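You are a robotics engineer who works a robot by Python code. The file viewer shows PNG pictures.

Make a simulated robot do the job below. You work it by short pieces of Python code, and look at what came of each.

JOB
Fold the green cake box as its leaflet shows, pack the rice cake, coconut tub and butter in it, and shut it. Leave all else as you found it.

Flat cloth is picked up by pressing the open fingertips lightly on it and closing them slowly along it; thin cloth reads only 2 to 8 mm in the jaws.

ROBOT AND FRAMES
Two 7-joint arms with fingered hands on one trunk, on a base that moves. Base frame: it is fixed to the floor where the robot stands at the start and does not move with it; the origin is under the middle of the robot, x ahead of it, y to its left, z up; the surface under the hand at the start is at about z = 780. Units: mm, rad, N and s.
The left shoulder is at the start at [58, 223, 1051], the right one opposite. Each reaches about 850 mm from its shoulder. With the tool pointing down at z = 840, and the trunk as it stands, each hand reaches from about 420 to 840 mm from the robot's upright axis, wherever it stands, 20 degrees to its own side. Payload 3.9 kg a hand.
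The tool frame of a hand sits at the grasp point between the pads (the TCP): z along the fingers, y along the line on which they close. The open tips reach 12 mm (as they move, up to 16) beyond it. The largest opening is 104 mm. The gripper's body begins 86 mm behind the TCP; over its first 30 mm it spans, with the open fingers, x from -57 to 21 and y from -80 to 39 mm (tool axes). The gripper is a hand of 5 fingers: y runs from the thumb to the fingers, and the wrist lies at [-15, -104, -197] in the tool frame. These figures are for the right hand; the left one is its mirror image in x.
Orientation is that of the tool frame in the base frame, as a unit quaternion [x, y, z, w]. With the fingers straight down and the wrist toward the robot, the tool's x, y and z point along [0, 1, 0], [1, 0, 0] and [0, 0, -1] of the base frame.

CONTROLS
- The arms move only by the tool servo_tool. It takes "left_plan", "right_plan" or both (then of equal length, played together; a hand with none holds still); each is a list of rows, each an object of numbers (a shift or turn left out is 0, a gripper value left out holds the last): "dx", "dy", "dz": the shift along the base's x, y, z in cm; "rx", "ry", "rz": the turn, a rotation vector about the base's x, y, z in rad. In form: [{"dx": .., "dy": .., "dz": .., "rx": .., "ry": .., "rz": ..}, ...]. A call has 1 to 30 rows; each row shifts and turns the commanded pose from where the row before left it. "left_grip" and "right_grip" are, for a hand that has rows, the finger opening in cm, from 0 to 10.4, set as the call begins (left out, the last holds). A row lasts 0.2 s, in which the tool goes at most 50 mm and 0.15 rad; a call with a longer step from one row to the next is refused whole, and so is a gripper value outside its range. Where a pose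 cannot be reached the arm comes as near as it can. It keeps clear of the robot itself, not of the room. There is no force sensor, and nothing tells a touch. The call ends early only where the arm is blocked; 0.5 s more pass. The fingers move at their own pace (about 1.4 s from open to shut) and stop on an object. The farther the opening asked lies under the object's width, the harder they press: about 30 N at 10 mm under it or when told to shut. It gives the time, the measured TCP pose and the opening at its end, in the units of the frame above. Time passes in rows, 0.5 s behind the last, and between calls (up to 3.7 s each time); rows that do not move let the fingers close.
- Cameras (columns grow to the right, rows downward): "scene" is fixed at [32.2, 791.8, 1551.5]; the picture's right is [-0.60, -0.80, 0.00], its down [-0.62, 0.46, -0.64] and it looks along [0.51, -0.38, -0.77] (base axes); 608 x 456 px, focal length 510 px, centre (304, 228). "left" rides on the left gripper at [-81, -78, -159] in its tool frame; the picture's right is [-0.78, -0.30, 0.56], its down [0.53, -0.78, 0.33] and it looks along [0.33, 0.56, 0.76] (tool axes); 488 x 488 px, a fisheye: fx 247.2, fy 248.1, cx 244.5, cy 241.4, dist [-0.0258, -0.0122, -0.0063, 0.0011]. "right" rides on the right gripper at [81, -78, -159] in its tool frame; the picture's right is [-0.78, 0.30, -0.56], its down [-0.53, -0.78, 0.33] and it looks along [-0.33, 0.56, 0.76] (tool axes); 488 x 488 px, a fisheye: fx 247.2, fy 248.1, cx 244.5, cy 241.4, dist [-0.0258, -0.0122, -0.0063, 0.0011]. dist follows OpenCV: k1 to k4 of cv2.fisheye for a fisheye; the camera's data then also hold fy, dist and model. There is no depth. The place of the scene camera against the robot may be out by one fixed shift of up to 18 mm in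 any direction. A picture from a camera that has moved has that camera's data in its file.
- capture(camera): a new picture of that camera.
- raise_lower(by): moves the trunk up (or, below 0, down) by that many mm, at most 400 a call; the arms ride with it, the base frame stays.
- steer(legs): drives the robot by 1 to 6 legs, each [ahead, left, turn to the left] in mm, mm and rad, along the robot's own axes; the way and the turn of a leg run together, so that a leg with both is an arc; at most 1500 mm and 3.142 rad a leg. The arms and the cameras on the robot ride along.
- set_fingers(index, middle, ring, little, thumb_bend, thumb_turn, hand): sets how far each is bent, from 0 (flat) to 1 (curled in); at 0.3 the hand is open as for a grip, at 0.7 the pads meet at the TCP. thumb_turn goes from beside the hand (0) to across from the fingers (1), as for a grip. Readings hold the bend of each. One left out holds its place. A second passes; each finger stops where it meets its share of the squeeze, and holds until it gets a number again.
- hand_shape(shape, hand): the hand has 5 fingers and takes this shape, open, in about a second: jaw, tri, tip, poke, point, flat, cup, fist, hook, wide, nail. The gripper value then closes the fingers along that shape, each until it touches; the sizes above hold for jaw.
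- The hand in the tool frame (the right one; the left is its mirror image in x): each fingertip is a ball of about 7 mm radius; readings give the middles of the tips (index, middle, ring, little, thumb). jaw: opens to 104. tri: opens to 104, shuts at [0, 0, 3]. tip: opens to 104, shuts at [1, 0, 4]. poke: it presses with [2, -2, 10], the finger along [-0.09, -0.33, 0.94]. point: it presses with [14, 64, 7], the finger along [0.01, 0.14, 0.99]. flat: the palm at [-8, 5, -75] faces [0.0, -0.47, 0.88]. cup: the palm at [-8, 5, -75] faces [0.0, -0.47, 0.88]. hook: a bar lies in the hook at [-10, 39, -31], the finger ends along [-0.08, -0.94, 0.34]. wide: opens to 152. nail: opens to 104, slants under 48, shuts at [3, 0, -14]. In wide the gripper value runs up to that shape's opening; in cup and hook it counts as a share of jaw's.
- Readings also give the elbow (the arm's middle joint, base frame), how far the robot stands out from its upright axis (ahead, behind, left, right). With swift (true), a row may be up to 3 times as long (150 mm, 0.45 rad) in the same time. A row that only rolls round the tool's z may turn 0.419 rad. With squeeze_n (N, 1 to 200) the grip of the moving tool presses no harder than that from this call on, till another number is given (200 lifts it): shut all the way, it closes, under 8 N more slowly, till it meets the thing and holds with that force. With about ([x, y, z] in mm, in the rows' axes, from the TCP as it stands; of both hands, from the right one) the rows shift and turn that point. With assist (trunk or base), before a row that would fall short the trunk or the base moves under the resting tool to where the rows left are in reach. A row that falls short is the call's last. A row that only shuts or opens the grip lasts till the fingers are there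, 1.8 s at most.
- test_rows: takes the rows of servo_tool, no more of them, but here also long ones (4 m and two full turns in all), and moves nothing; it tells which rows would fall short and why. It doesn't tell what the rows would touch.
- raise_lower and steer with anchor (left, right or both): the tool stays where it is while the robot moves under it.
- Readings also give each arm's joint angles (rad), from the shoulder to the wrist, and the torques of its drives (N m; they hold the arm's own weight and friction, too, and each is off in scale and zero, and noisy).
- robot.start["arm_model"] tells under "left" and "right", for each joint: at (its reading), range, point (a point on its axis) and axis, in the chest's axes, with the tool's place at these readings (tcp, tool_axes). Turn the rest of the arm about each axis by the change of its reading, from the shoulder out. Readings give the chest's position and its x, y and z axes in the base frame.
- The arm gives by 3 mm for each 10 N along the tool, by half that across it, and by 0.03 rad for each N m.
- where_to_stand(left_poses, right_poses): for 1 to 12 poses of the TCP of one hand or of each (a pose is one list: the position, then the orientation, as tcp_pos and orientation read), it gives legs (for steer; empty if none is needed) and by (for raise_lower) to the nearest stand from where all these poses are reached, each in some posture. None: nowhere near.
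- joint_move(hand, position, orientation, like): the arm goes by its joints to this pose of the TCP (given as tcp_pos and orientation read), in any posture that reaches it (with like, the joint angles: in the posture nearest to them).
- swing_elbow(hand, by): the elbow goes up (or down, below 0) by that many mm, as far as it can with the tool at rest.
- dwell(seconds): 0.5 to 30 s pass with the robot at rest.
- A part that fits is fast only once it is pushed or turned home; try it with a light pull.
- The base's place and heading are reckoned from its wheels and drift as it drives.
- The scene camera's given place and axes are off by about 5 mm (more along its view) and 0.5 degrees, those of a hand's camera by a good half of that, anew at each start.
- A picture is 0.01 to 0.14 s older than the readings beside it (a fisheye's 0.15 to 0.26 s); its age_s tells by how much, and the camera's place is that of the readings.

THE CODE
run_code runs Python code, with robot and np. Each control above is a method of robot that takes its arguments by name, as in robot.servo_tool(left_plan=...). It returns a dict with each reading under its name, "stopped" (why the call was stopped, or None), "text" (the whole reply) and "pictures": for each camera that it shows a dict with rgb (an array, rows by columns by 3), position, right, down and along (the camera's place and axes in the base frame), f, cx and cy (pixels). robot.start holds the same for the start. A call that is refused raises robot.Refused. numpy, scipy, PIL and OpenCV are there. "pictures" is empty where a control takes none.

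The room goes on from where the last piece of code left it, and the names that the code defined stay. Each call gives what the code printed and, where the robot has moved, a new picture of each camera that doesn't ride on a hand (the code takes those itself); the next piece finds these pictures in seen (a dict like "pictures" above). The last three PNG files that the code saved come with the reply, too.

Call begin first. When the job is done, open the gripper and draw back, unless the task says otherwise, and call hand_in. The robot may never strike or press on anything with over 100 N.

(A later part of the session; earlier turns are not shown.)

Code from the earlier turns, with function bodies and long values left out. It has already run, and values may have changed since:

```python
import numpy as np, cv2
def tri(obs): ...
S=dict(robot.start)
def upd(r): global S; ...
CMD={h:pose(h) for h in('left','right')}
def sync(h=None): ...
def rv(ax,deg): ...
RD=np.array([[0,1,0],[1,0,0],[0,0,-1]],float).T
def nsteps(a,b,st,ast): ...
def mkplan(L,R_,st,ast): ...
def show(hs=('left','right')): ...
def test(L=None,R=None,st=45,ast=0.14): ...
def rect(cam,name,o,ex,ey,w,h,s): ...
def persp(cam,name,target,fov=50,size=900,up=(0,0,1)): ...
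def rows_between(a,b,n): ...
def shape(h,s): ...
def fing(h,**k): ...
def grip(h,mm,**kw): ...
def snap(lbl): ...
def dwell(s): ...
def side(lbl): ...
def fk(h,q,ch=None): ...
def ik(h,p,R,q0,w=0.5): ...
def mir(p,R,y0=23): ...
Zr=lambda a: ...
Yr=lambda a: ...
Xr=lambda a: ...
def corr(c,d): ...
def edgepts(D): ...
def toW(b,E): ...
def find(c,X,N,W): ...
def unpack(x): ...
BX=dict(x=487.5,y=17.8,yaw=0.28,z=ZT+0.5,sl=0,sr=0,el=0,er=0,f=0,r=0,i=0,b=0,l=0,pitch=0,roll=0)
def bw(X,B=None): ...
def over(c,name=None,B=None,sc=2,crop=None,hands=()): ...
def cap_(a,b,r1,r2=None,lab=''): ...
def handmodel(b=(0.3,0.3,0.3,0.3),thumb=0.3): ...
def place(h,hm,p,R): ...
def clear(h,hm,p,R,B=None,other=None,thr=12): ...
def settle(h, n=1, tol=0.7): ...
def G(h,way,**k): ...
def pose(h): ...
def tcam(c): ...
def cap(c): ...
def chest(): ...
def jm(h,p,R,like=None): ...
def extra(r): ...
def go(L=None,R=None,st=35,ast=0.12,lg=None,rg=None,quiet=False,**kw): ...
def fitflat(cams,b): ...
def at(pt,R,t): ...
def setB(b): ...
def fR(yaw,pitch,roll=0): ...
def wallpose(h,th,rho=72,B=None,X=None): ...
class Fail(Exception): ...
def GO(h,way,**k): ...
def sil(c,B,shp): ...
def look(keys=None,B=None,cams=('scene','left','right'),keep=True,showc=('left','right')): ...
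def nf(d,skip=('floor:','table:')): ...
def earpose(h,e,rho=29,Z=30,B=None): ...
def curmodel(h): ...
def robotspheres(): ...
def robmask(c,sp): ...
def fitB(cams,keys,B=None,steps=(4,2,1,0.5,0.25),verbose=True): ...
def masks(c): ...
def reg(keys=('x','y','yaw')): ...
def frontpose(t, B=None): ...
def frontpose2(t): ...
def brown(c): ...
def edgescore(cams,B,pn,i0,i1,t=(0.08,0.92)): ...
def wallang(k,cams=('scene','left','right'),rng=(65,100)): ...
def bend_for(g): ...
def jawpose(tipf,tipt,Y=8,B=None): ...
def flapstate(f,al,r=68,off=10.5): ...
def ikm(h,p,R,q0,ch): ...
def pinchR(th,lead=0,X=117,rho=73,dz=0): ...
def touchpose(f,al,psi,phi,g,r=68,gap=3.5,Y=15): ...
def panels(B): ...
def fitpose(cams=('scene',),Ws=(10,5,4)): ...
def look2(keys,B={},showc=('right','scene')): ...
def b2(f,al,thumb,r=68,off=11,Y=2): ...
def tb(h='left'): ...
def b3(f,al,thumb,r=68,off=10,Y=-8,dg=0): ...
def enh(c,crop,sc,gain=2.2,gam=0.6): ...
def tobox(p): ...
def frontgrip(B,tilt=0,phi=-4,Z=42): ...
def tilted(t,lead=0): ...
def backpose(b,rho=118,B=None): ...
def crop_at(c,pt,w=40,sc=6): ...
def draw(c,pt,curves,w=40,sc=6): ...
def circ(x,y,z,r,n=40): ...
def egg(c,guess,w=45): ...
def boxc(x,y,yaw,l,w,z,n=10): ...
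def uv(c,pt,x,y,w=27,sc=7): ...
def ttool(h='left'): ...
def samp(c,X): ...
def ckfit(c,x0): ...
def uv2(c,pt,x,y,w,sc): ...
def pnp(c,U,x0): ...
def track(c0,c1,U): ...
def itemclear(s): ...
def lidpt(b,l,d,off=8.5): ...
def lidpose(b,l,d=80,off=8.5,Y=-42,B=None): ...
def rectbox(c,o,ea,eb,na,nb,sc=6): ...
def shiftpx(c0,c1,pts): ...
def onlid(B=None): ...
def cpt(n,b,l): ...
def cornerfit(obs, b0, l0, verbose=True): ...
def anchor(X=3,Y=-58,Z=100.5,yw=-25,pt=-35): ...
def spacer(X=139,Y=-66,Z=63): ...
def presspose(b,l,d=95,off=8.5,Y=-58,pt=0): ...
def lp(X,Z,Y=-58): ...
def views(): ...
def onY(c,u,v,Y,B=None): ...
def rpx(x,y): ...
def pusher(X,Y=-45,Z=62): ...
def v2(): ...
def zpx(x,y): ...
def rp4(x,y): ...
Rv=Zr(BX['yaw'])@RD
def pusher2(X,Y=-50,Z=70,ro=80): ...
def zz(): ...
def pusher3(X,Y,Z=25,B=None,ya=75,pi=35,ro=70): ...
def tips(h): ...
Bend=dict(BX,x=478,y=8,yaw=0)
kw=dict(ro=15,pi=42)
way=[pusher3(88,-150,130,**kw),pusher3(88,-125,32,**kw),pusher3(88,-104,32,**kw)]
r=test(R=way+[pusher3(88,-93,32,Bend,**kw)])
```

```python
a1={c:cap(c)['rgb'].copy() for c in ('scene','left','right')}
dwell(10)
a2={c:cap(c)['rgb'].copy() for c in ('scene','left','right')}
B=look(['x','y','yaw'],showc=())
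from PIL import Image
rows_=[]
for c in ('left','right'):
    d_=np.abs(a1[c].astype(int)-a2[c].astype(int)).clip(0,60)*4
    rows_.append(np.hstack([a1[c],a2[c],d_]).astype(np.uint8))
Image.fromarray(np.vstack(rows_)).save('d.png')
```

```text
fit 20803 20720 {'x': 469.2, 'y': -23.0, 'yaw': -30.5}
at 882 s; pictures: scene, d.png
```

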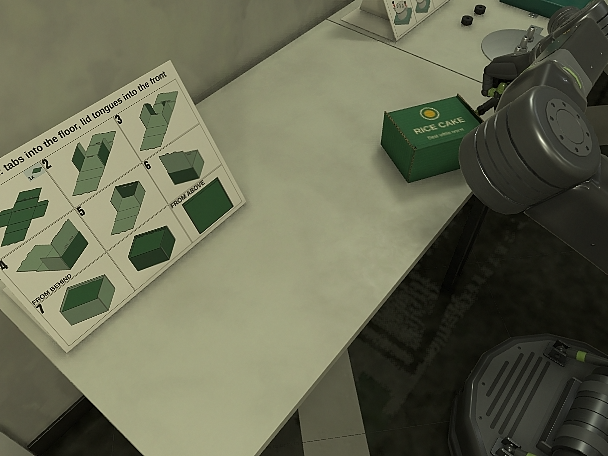

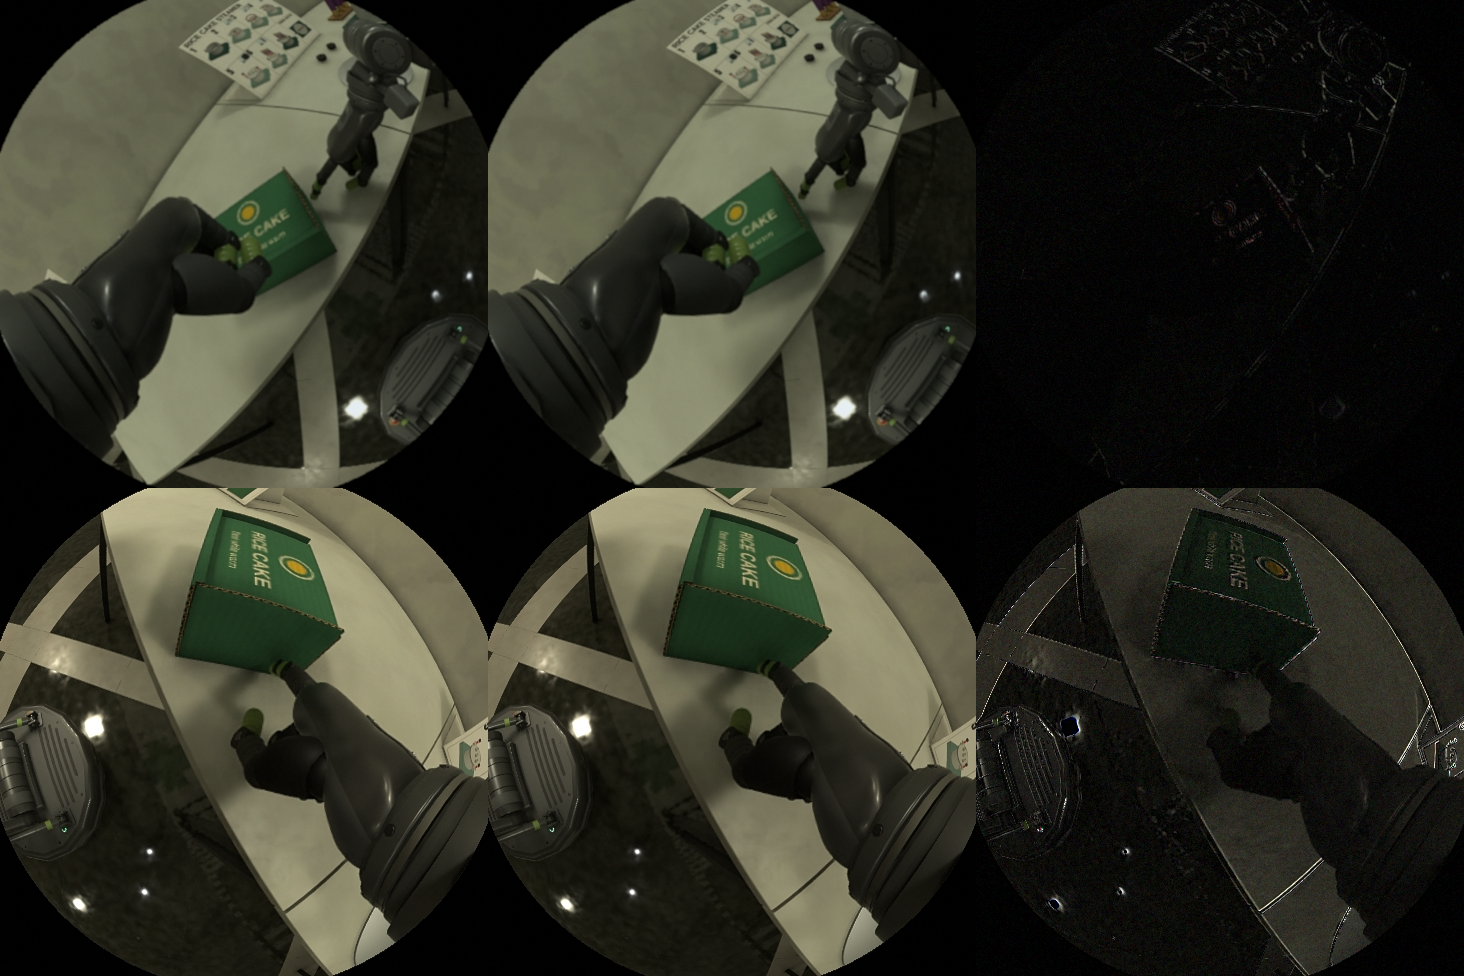

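```python
def stepB(B,ds,a=23,c2=3025.,n=6):
    out=[]; B=dict(B); c=bw([64.5,0,0],B)
    for i in range(n):
        c=c+Zr(B['yaw'])@[0,ds/n,0]; B=dict(B,yaw=B['yaw']+np.degrees(ds/n*a/c2))
        o=c-Zr(B['yaw'])@[64.5,0,0]; B.update(x=o[0],y=o[1]); out.append(dict(B))
    return out
Bs=stepB(BX,24)
print({k:round(Bs[-1][k],1) for k in ('x','y','yaw')})
GO('right',[pusher3(88,-95,32,**kw)],st=8)
GO('right',[pusher3(88,-95,32,b_,**kw) for b_ in Bs],st=8)
B=look(['x','y','yaw'],B={k:Bs[-1][k] for k in ('x','y','yaw')},showc=('left','right'))
print(tb('right').round(), bw([64.5,0,0]).round())
```

```text
{'x': np.float64(474.8), 'y': np.float64(-12.1), 'yaw': np.float64(-20.0)}
right [ 417.96 -213.53  801.6 ] err [-1.55 -0.04 -0.95] deg [ 0.04 -0.02 -0.31] gap 51.2 q [ 1.14  1.1  -0.93  1.96  1.46 -1.25  0.2 ]
right [ 458.62 -205.78  800.2 ] err [-1.83  2.68 -2.35] deg [ 0.37  0.16 -0.38] gap 46.0 q [ 1.2   0.95 -0.94  1.73  1.53 -1.33 -0.08]
fit 23857 20065 {'x': 478.8, 'y': -5.4, 'yaw': -23.2}
[[  84. -101.   25.]
 [  82. -198.   74.]
 [  95. -205.   76.]
 [ 107. -209.   78.]
 [  61. -155.   43.]] [538. -31. 781.]
at 884 s; pictures: scene, l.png, r.png
```

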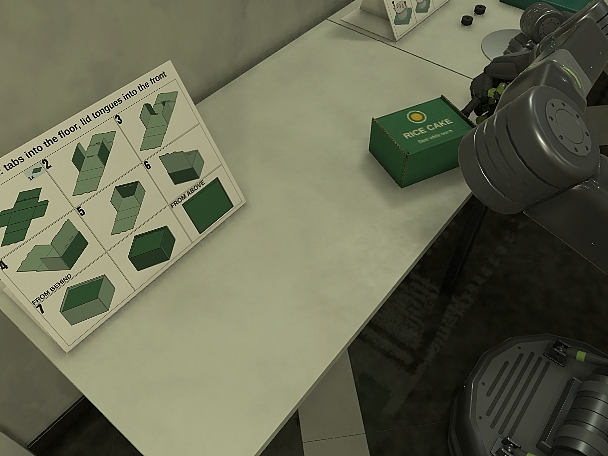

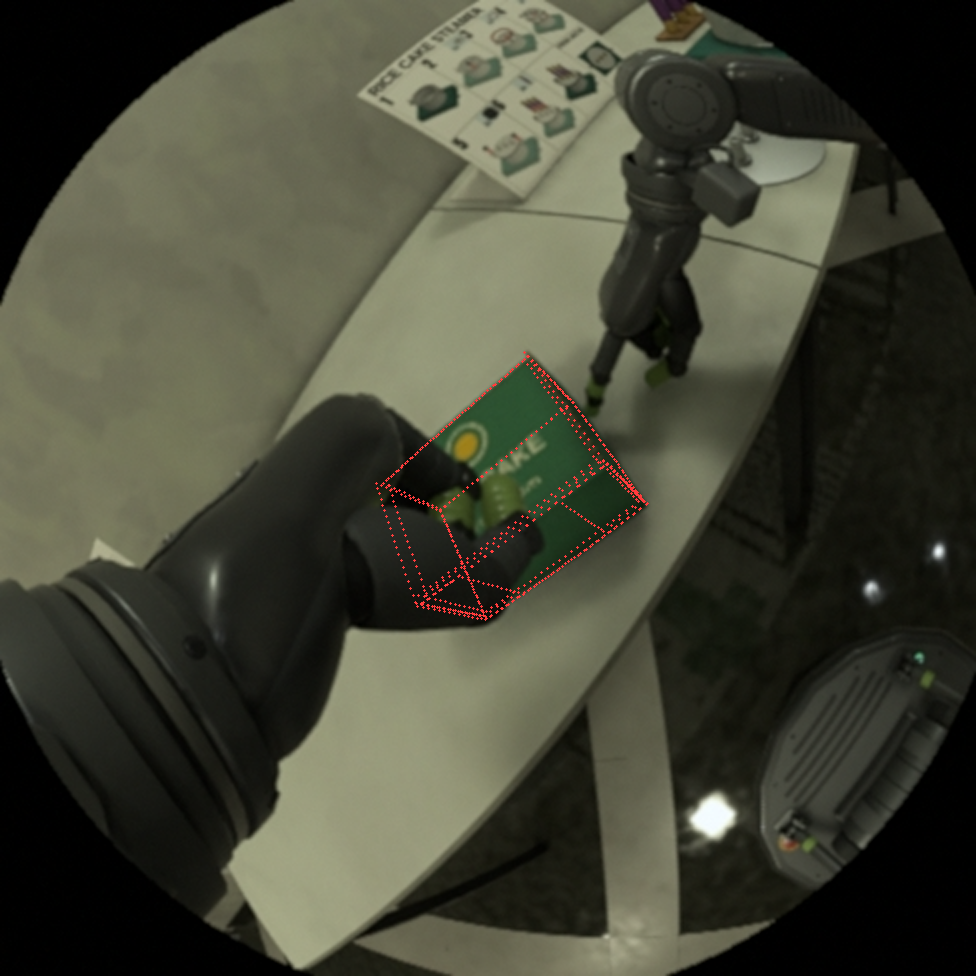

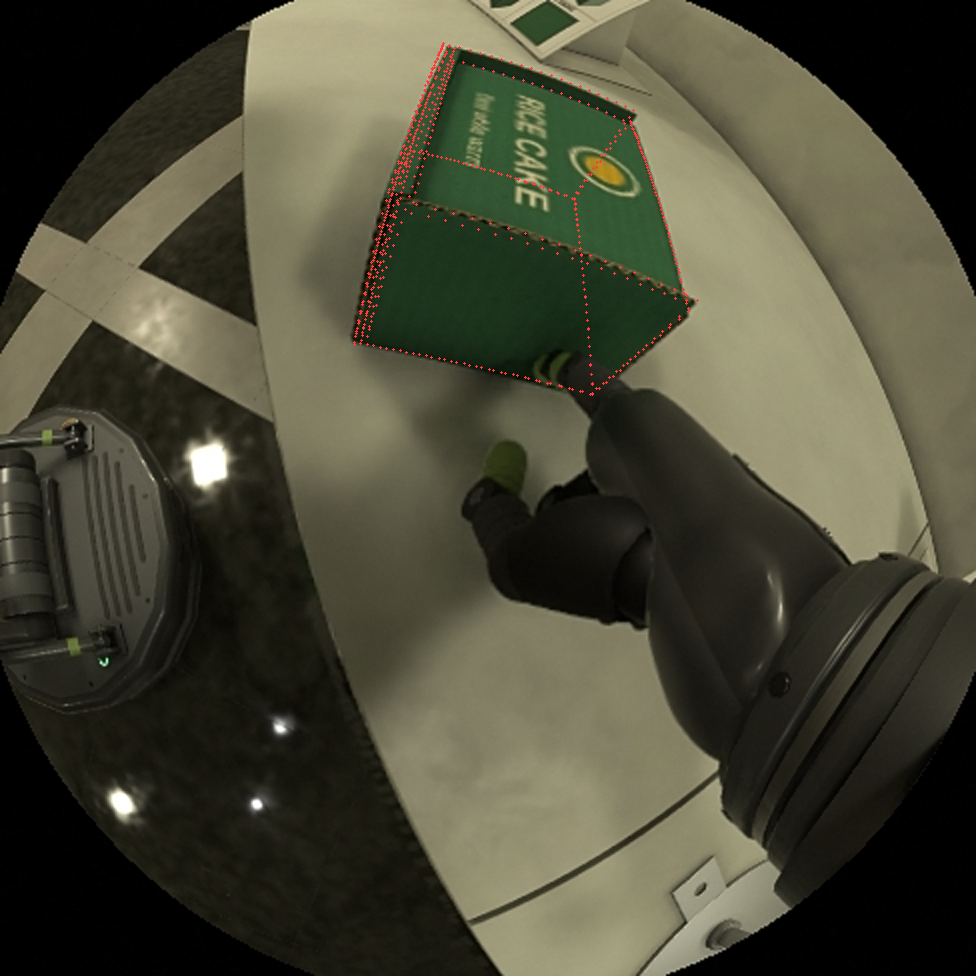

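```python
GO('right',[pusher3(86,-112,32,**kw),pusher3(106,-112,32,**kw),pusher3(106,-99,32,**kw)],st=10)
Bs=stepB(BX,20,a=41,c2=4250)
print({k:round(Bs[-1][k],1) for k in ('x','y','yaw')})
GO('right',[pusher3(106,-99,32,b_,**kw) for b_ in Bs],st=8)
B=look(['x','y','yaw'],B={k:Bs[-1][k] for k in ('x','y','yaw')},showc=('left','right'))
print(tb('right').round(), bw([64.5,0,0]).round())
```

```text
right [ 467.14 -210.89  801.5 ] err [-1.33  0.51 -1.05] deg [-0.07 -0.18  0.01] gap 54.2 q [ 1.22  0.95 -0.96  1.71  1.51 -1.31 -0.05]
{'x': np.float64(481.4), 'y': np.float64(1.7), 'yaw': np.float64(-12.2)}
right [ 509.2 -200.4  802.1] err [-1.56  2.06 -0.45] deg [0.41 0.21 0.08] gap 48.9 q [ 1.3   0.78 -0.97  1.44  1.57 -1.41 -0.34]
fit 22804 19201 {'x': 485.4, 'y': 8.7, 'yaw': -14.8}
[[ 102. -103.   28.]
 [  98. -202.   76.]
 [ 111. -209.   78.]
 [ 122. -214.   80.]
 [  77. -159.   45.]] [548.  -8. 781.]
at 888 s; pictures: scene, l.png, r.png
```

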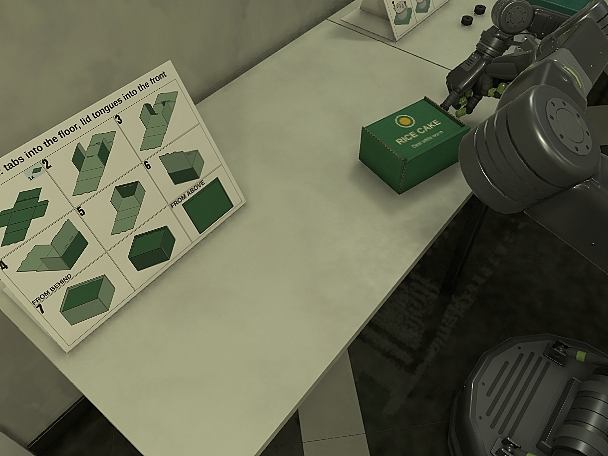

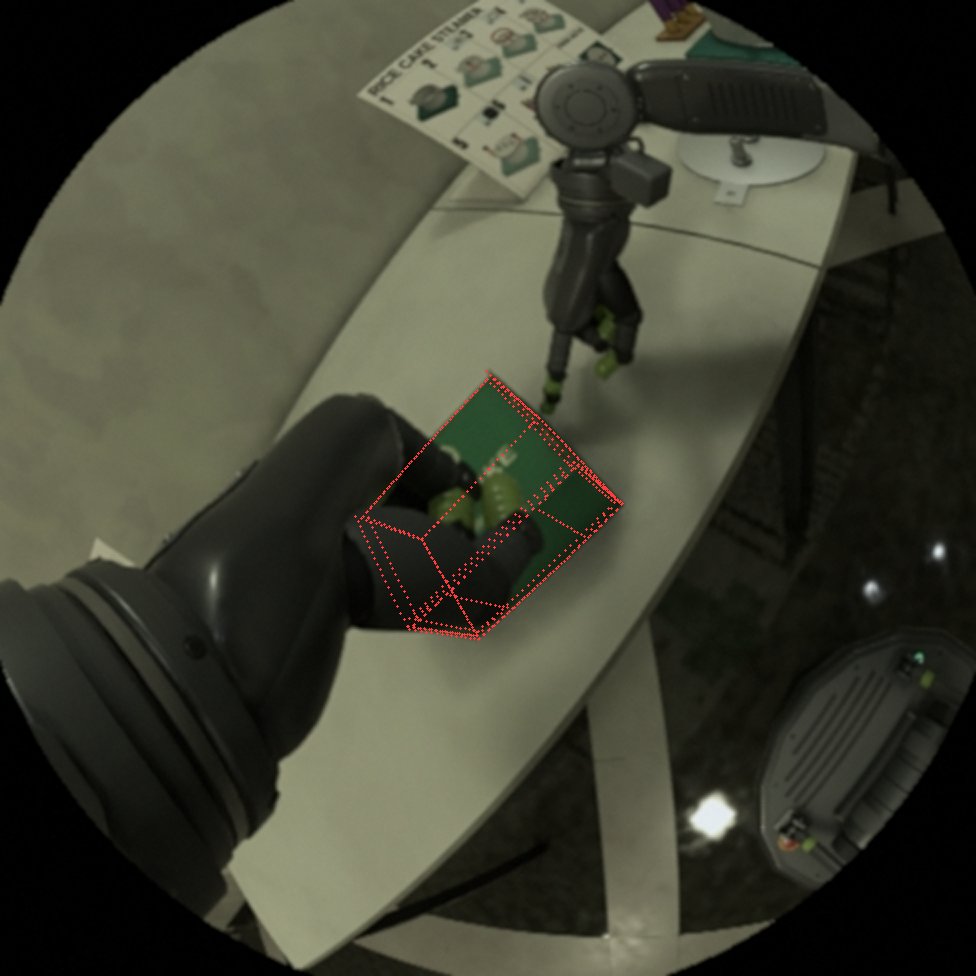

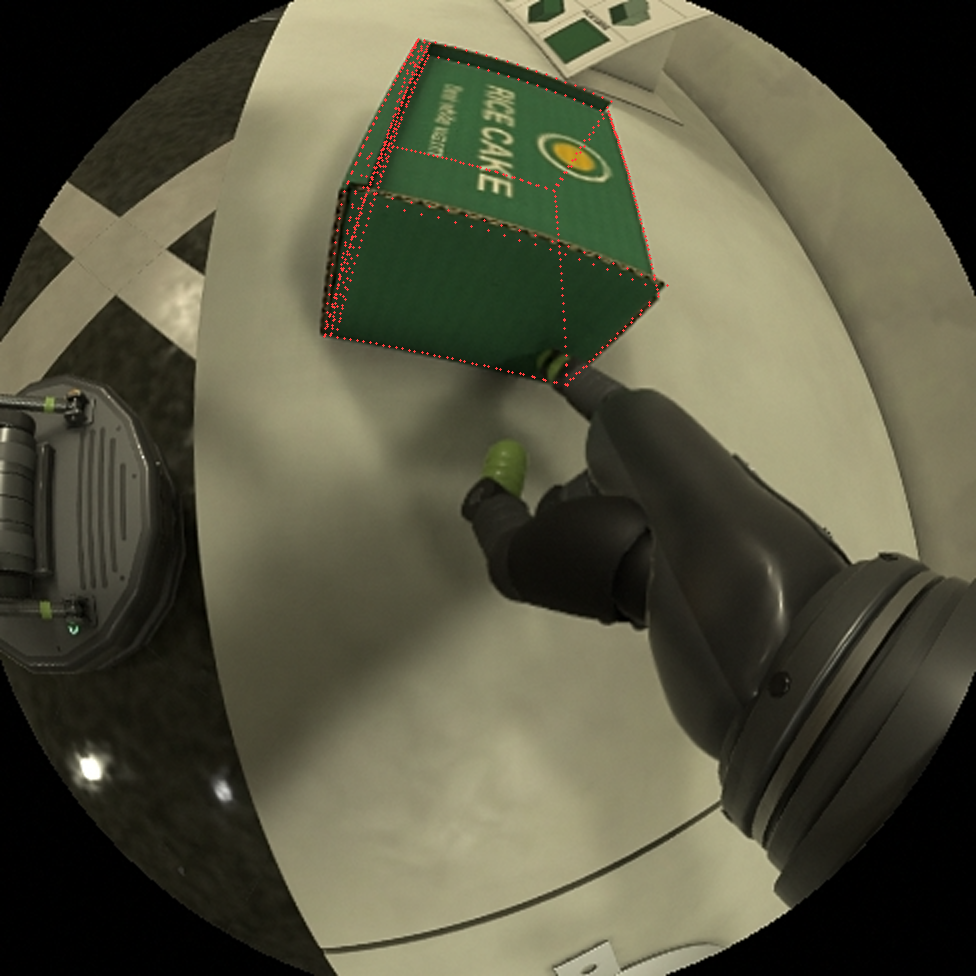

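```python
p_,R_=CMD['right']
GO('right',[(p_+Zr(BX['yaw'])@[0,-20,8],R_),(p_+[-50,-30,90],R_),(p_+[-90,-40,190],Zr(-20)@R_)],st=25)
print(Rv.round(2) if 'Rv' in globals() else None)
pv=bw([25,-10,285])-Rv@[-81,-78,-159]
print(pv, pose('left')[0])
r=test(L=[(pv,Rv)])
```

```text
right [ 417.61 -241.15  990.1 ] err [-3.16  1.31 -2.45] deg [ 0.09  0.01 -0.27] gap 51.4 q [ 1.55  1.05 -0.81  1.83  1.71 -1.67  0.26]
[[ 0.48  0.87  0.  ]
 [ 0.87 -0.48  0.  ]
 [ 0.    0.   -1.  ]]
[614.5  25.7 906.8] [391.13 -10.92 989.3 ]
every row is in reach
left fingertips at the last pose, as now bent (base frame): [[583.0, 168.0, 965.0], [585.0, 184.0, 964.0], [586.0, 199.0, 969.0], [589.0, 211.0, 974.0], [602.0, 149.0, 927.0]]
at 890 s; pictures: scene
```

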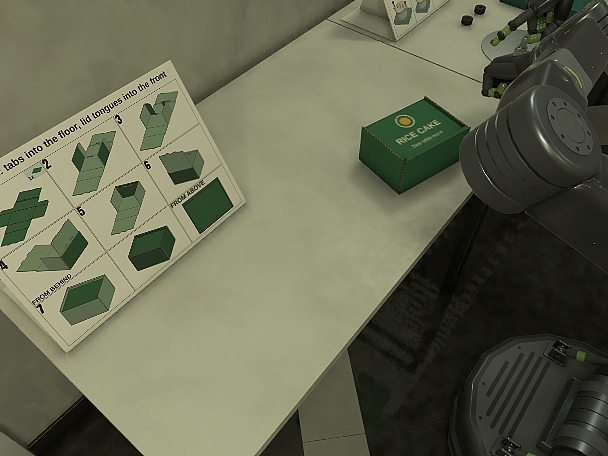

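```python
pv=bw([25,-10,295])-Rv@[-81,-78,-159]
GO('left',[(pv+[0,0,70],Rv),(pv,Rv)],st=35)
dwell(1)
B=look(['x','y','yaw'],showc=())
Lv=cap('left')
im1=rectbox(Lv,[145,100,85],[0,-1,0],[-1,0,0],200,165,5)
Image.fromarray(im1).save('top.png')
Image.fromarray(Lv['rgb'].astype(np.uint8)).resize((976,976),Image.LANCZOS).save('l.png')
Rr=cap('right'); Image.fromarray(Rr['rgb'].astype(np.uint8)).resize((976,976),Image.LANCZOS).save('r.png')
```

```text
left [613.13  21.41 916.6 ] err [-1.37 -4.29 -0.2 ] deg [-0.05  0.11 -0.04] gap 96.0 q [ 2.02  0.28 -1.78  1.24  1.55 -0.95  0.52]
fit 26029 25192 {'x': 485.4, 'y': 7.0, 'yaw': -15.7}
at 894 s; pictures: scene, top.png, l.png, r.png
```

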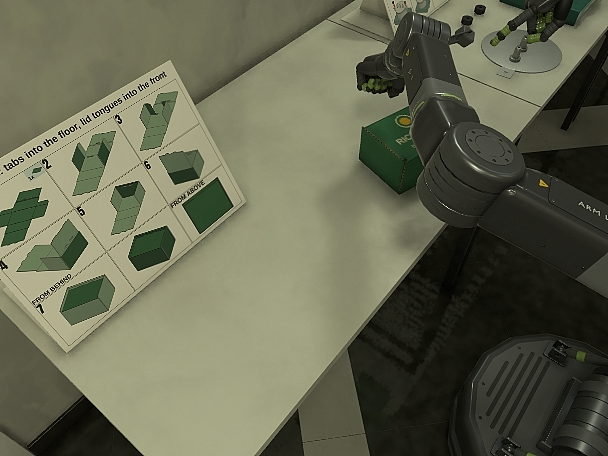

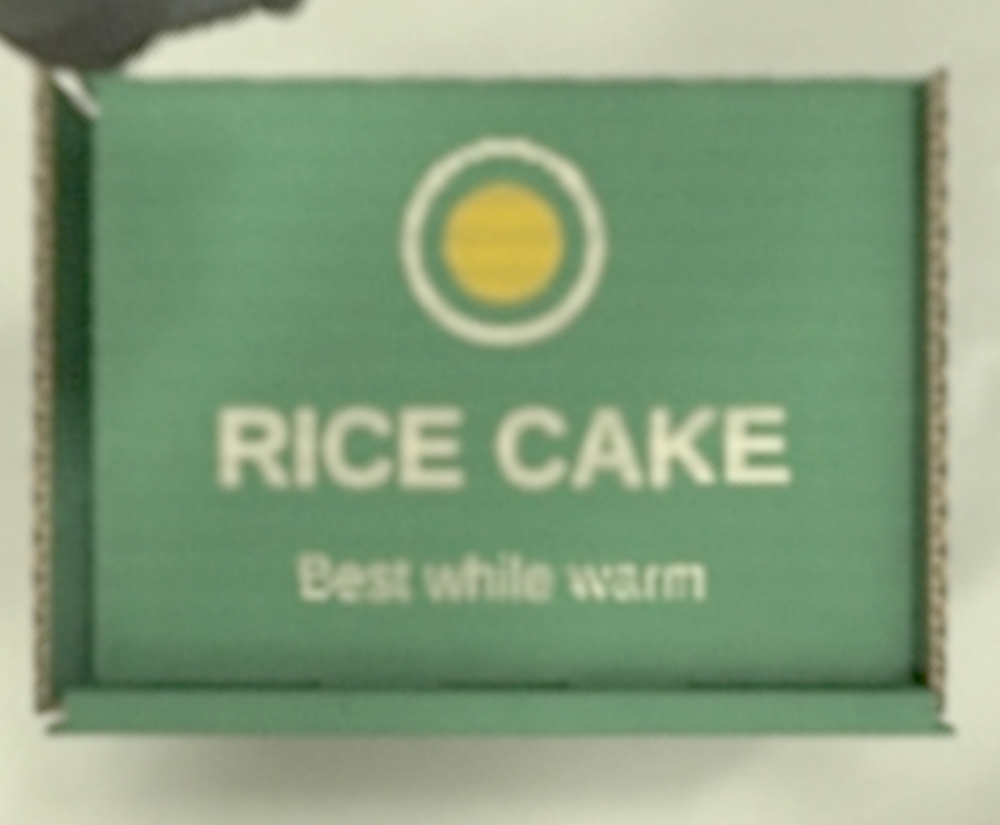

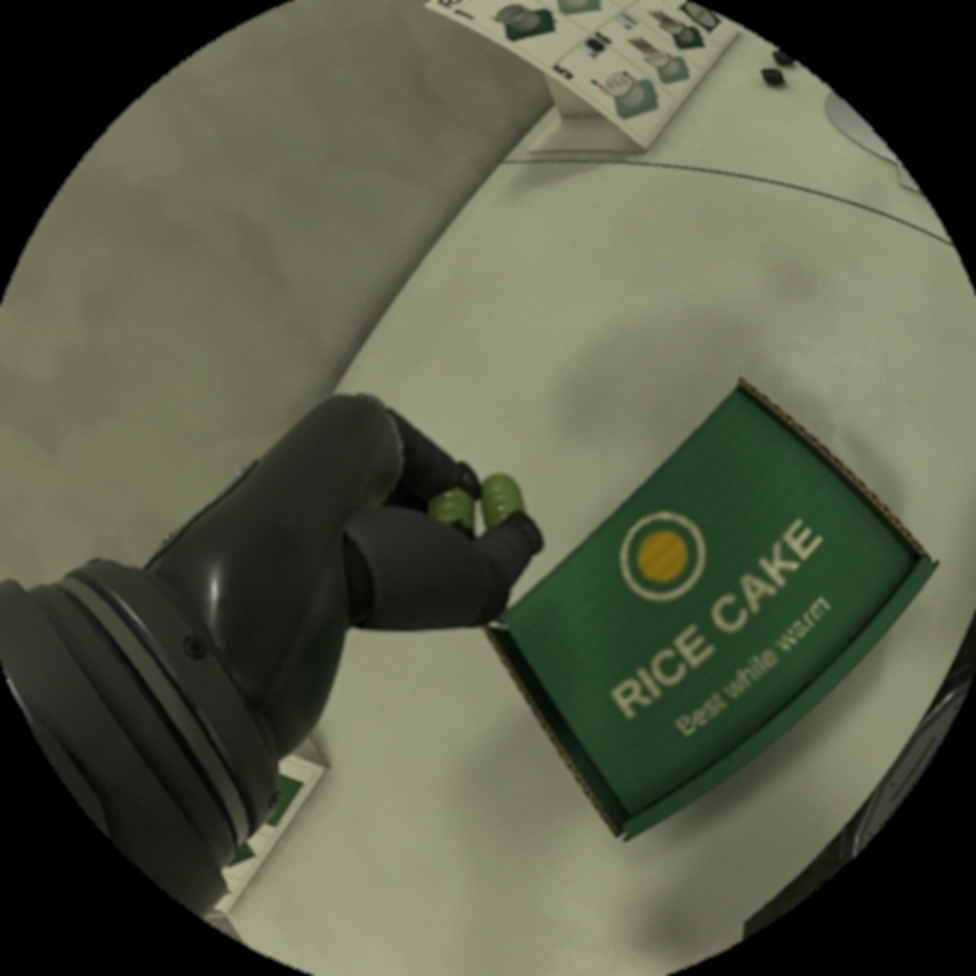

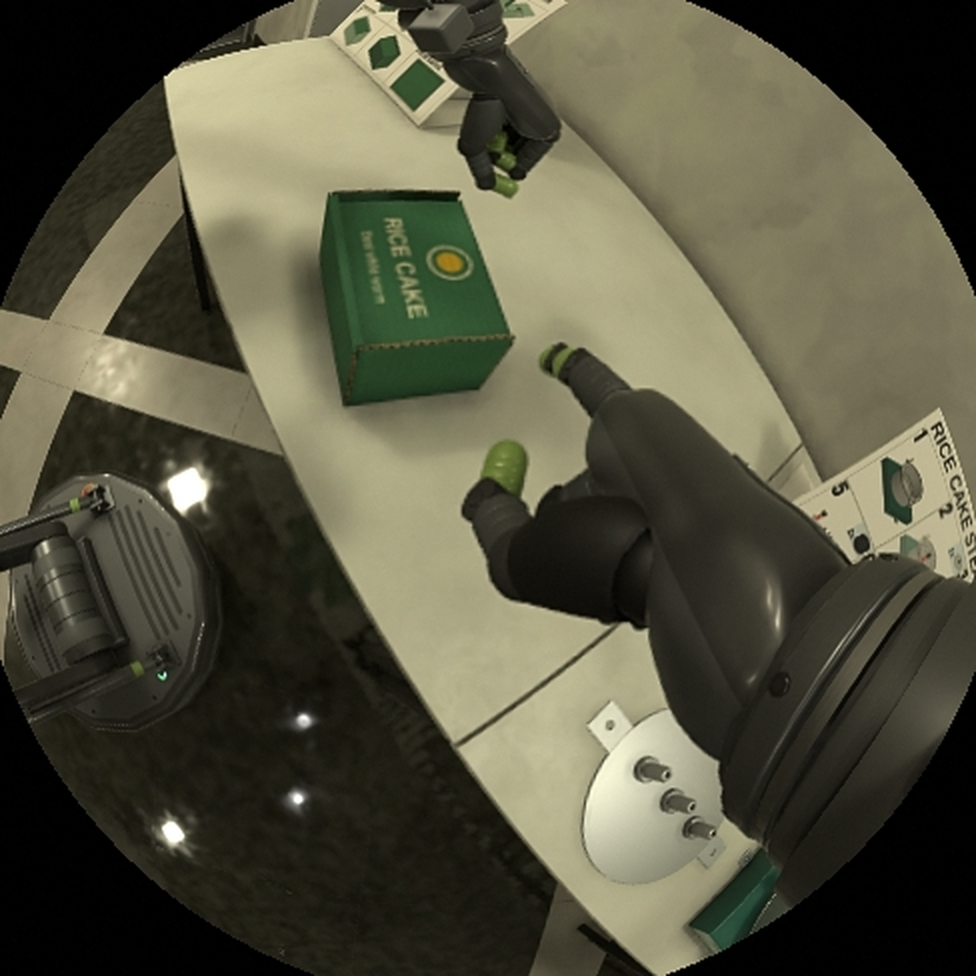

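```python
p_,R_=CMD['left']
wl=[(p_+[0,0,90],R_),(np.array([430,230,1010.]),Zr(-5)@RD)]
r=test(L=wl)
if 'every row' in r['text']: GO('left',wl,st=35)
p_,R_=CMD['right']
wr=[(np.array([410,-250,1030.]),Zr(15)@RD)]
r=test(R=wr)
if 'every row' in r['text']: GO('right',wr,st=35)
shape('left','jaw'); shape('right','jaw')
grip('left',100); grip('right',100)
dwell(10)
show()
B=look(['x','y','yaw'],showc=())
sc_=cap('scene')['rgb'].astype(np.uint8); s0=robot.start['pictures']['scene']['rgb'].astype(np.uint8)
Image.fromarray(np.hstack([s0,sc_])).resize((1824,684),Image.LANCZOS).save('cmp.png')
Image.fromarray(np.hstack([cap('left')['rgb'],cap('right')['rgb']]).astype(np.uint8)).resize((1464,732),Image.LANCZOS).save('h.png')
```

```text
every row is in reach
left fingertips at the last pose, as now bent (base frame): [[357.0, 319.0, 1069.0], [353.0, 335.0, 1068.0], [347.0, 349.0, 1073.0], [345.0, 361.0, 1078.0], [382.0, 310.0, 1031.0]]
left [ 432.39  229.52 1013.1 ] err [ 2.39 -0.48  3.1 ] deg [-0.24 -0.45 -0.  ] gap 96.0 q [ 2.44  1.01 -1.79  2.1   1.51 -1.35  1.03]
every row is in reach
right fingertips at the last pose, as now bent (base frame): [[534.0, -86.0, 1054.0], [454.0, -156.0, 1085.0], [458.0, -170.0, 1090.0], [464.0, -181.0, 1095.0], [472.0, -113.0, 1055.0]]
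right [ 407.53 -247.72 1029.5 ] err [-2.47  2.28 -0.5 ] deg [ 0.    0.   -0.26] gap 51.4 q [ 1.68  1.12 -0.79  2.08  1.48 -1.71  0.63]
left [ 431.44  229.85 1012.5 ] err [ 1.44 -0.15  2.5 ] deg [-0.05 -0.32 -0.  ] gap 96.0 q [ 2.44  1.   -1.79  2.1   1.52 -1.35  1.02]
right [ 407.34 -248.09 1029.4 ] err [-2.66  1.91 -0.6 ] deg [ 0.08 -0.08 -0.1 ] gap 98.8 q [ 1.68  1.12 -0.78  2.08  1.49 -1.7   0.63]
fit 11876 11790 {'x': 486.4, 'y': 8.5, 'yaw': -16.0}
at 911 s; pictures: scene, cmp.png, h.png
```

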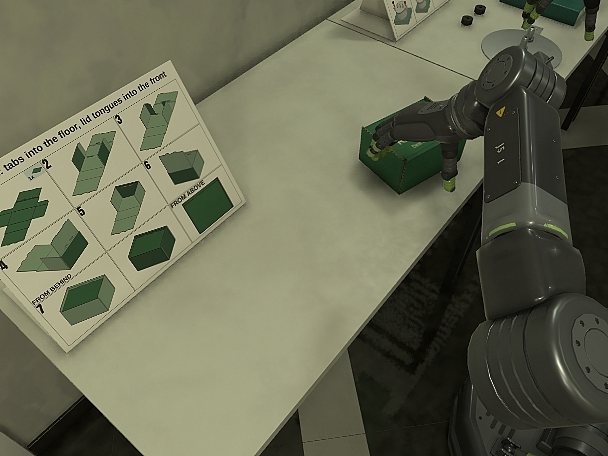

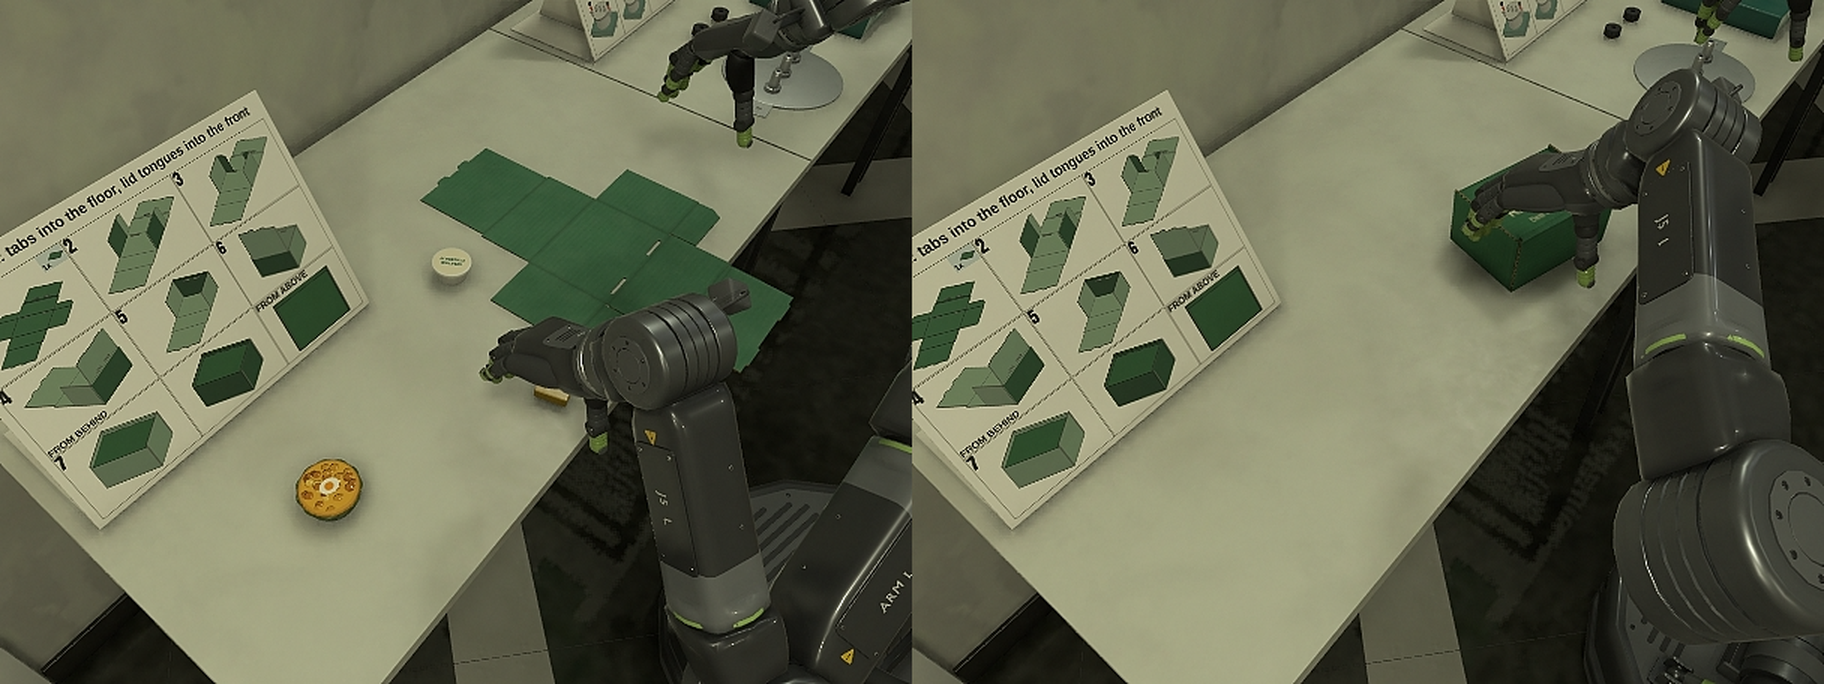

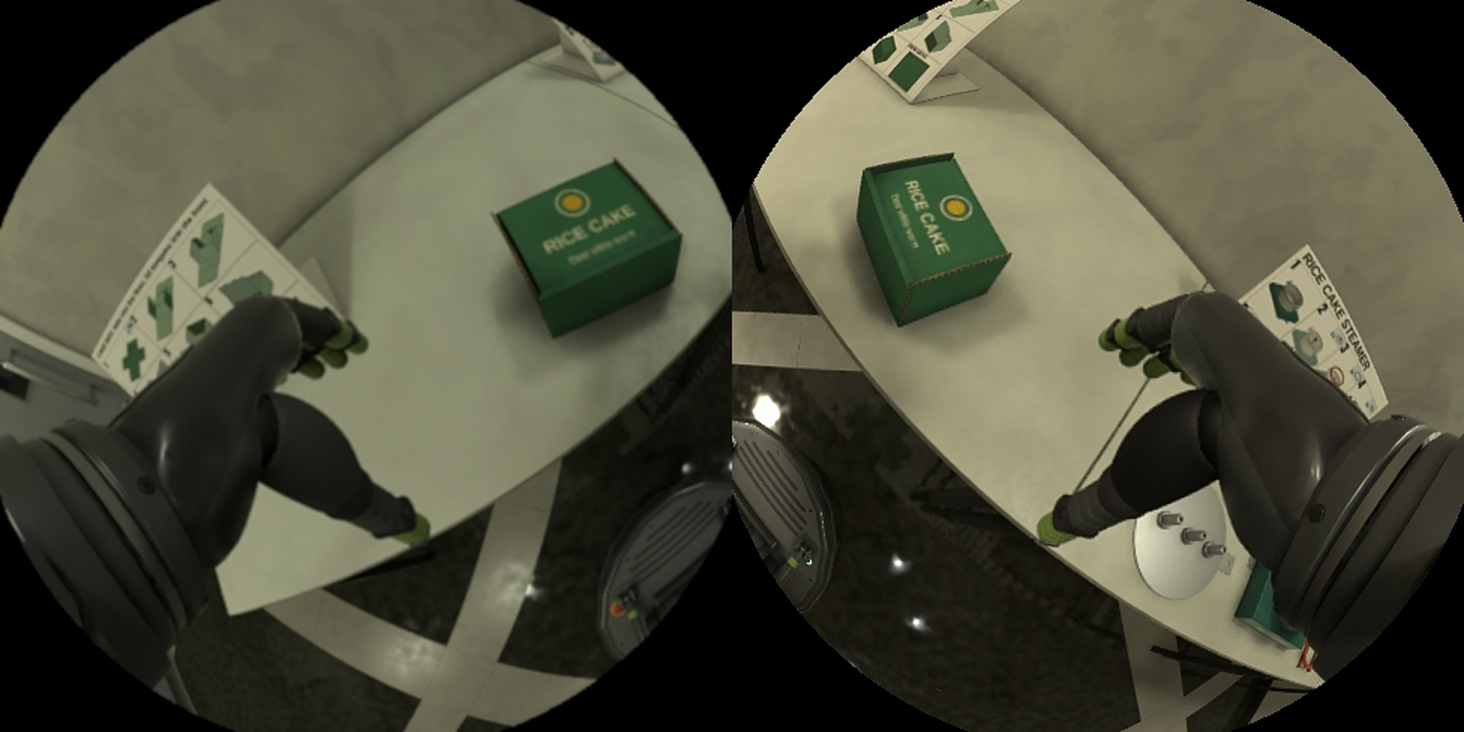

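Request:
hand_in()

```text
Handed in.
```

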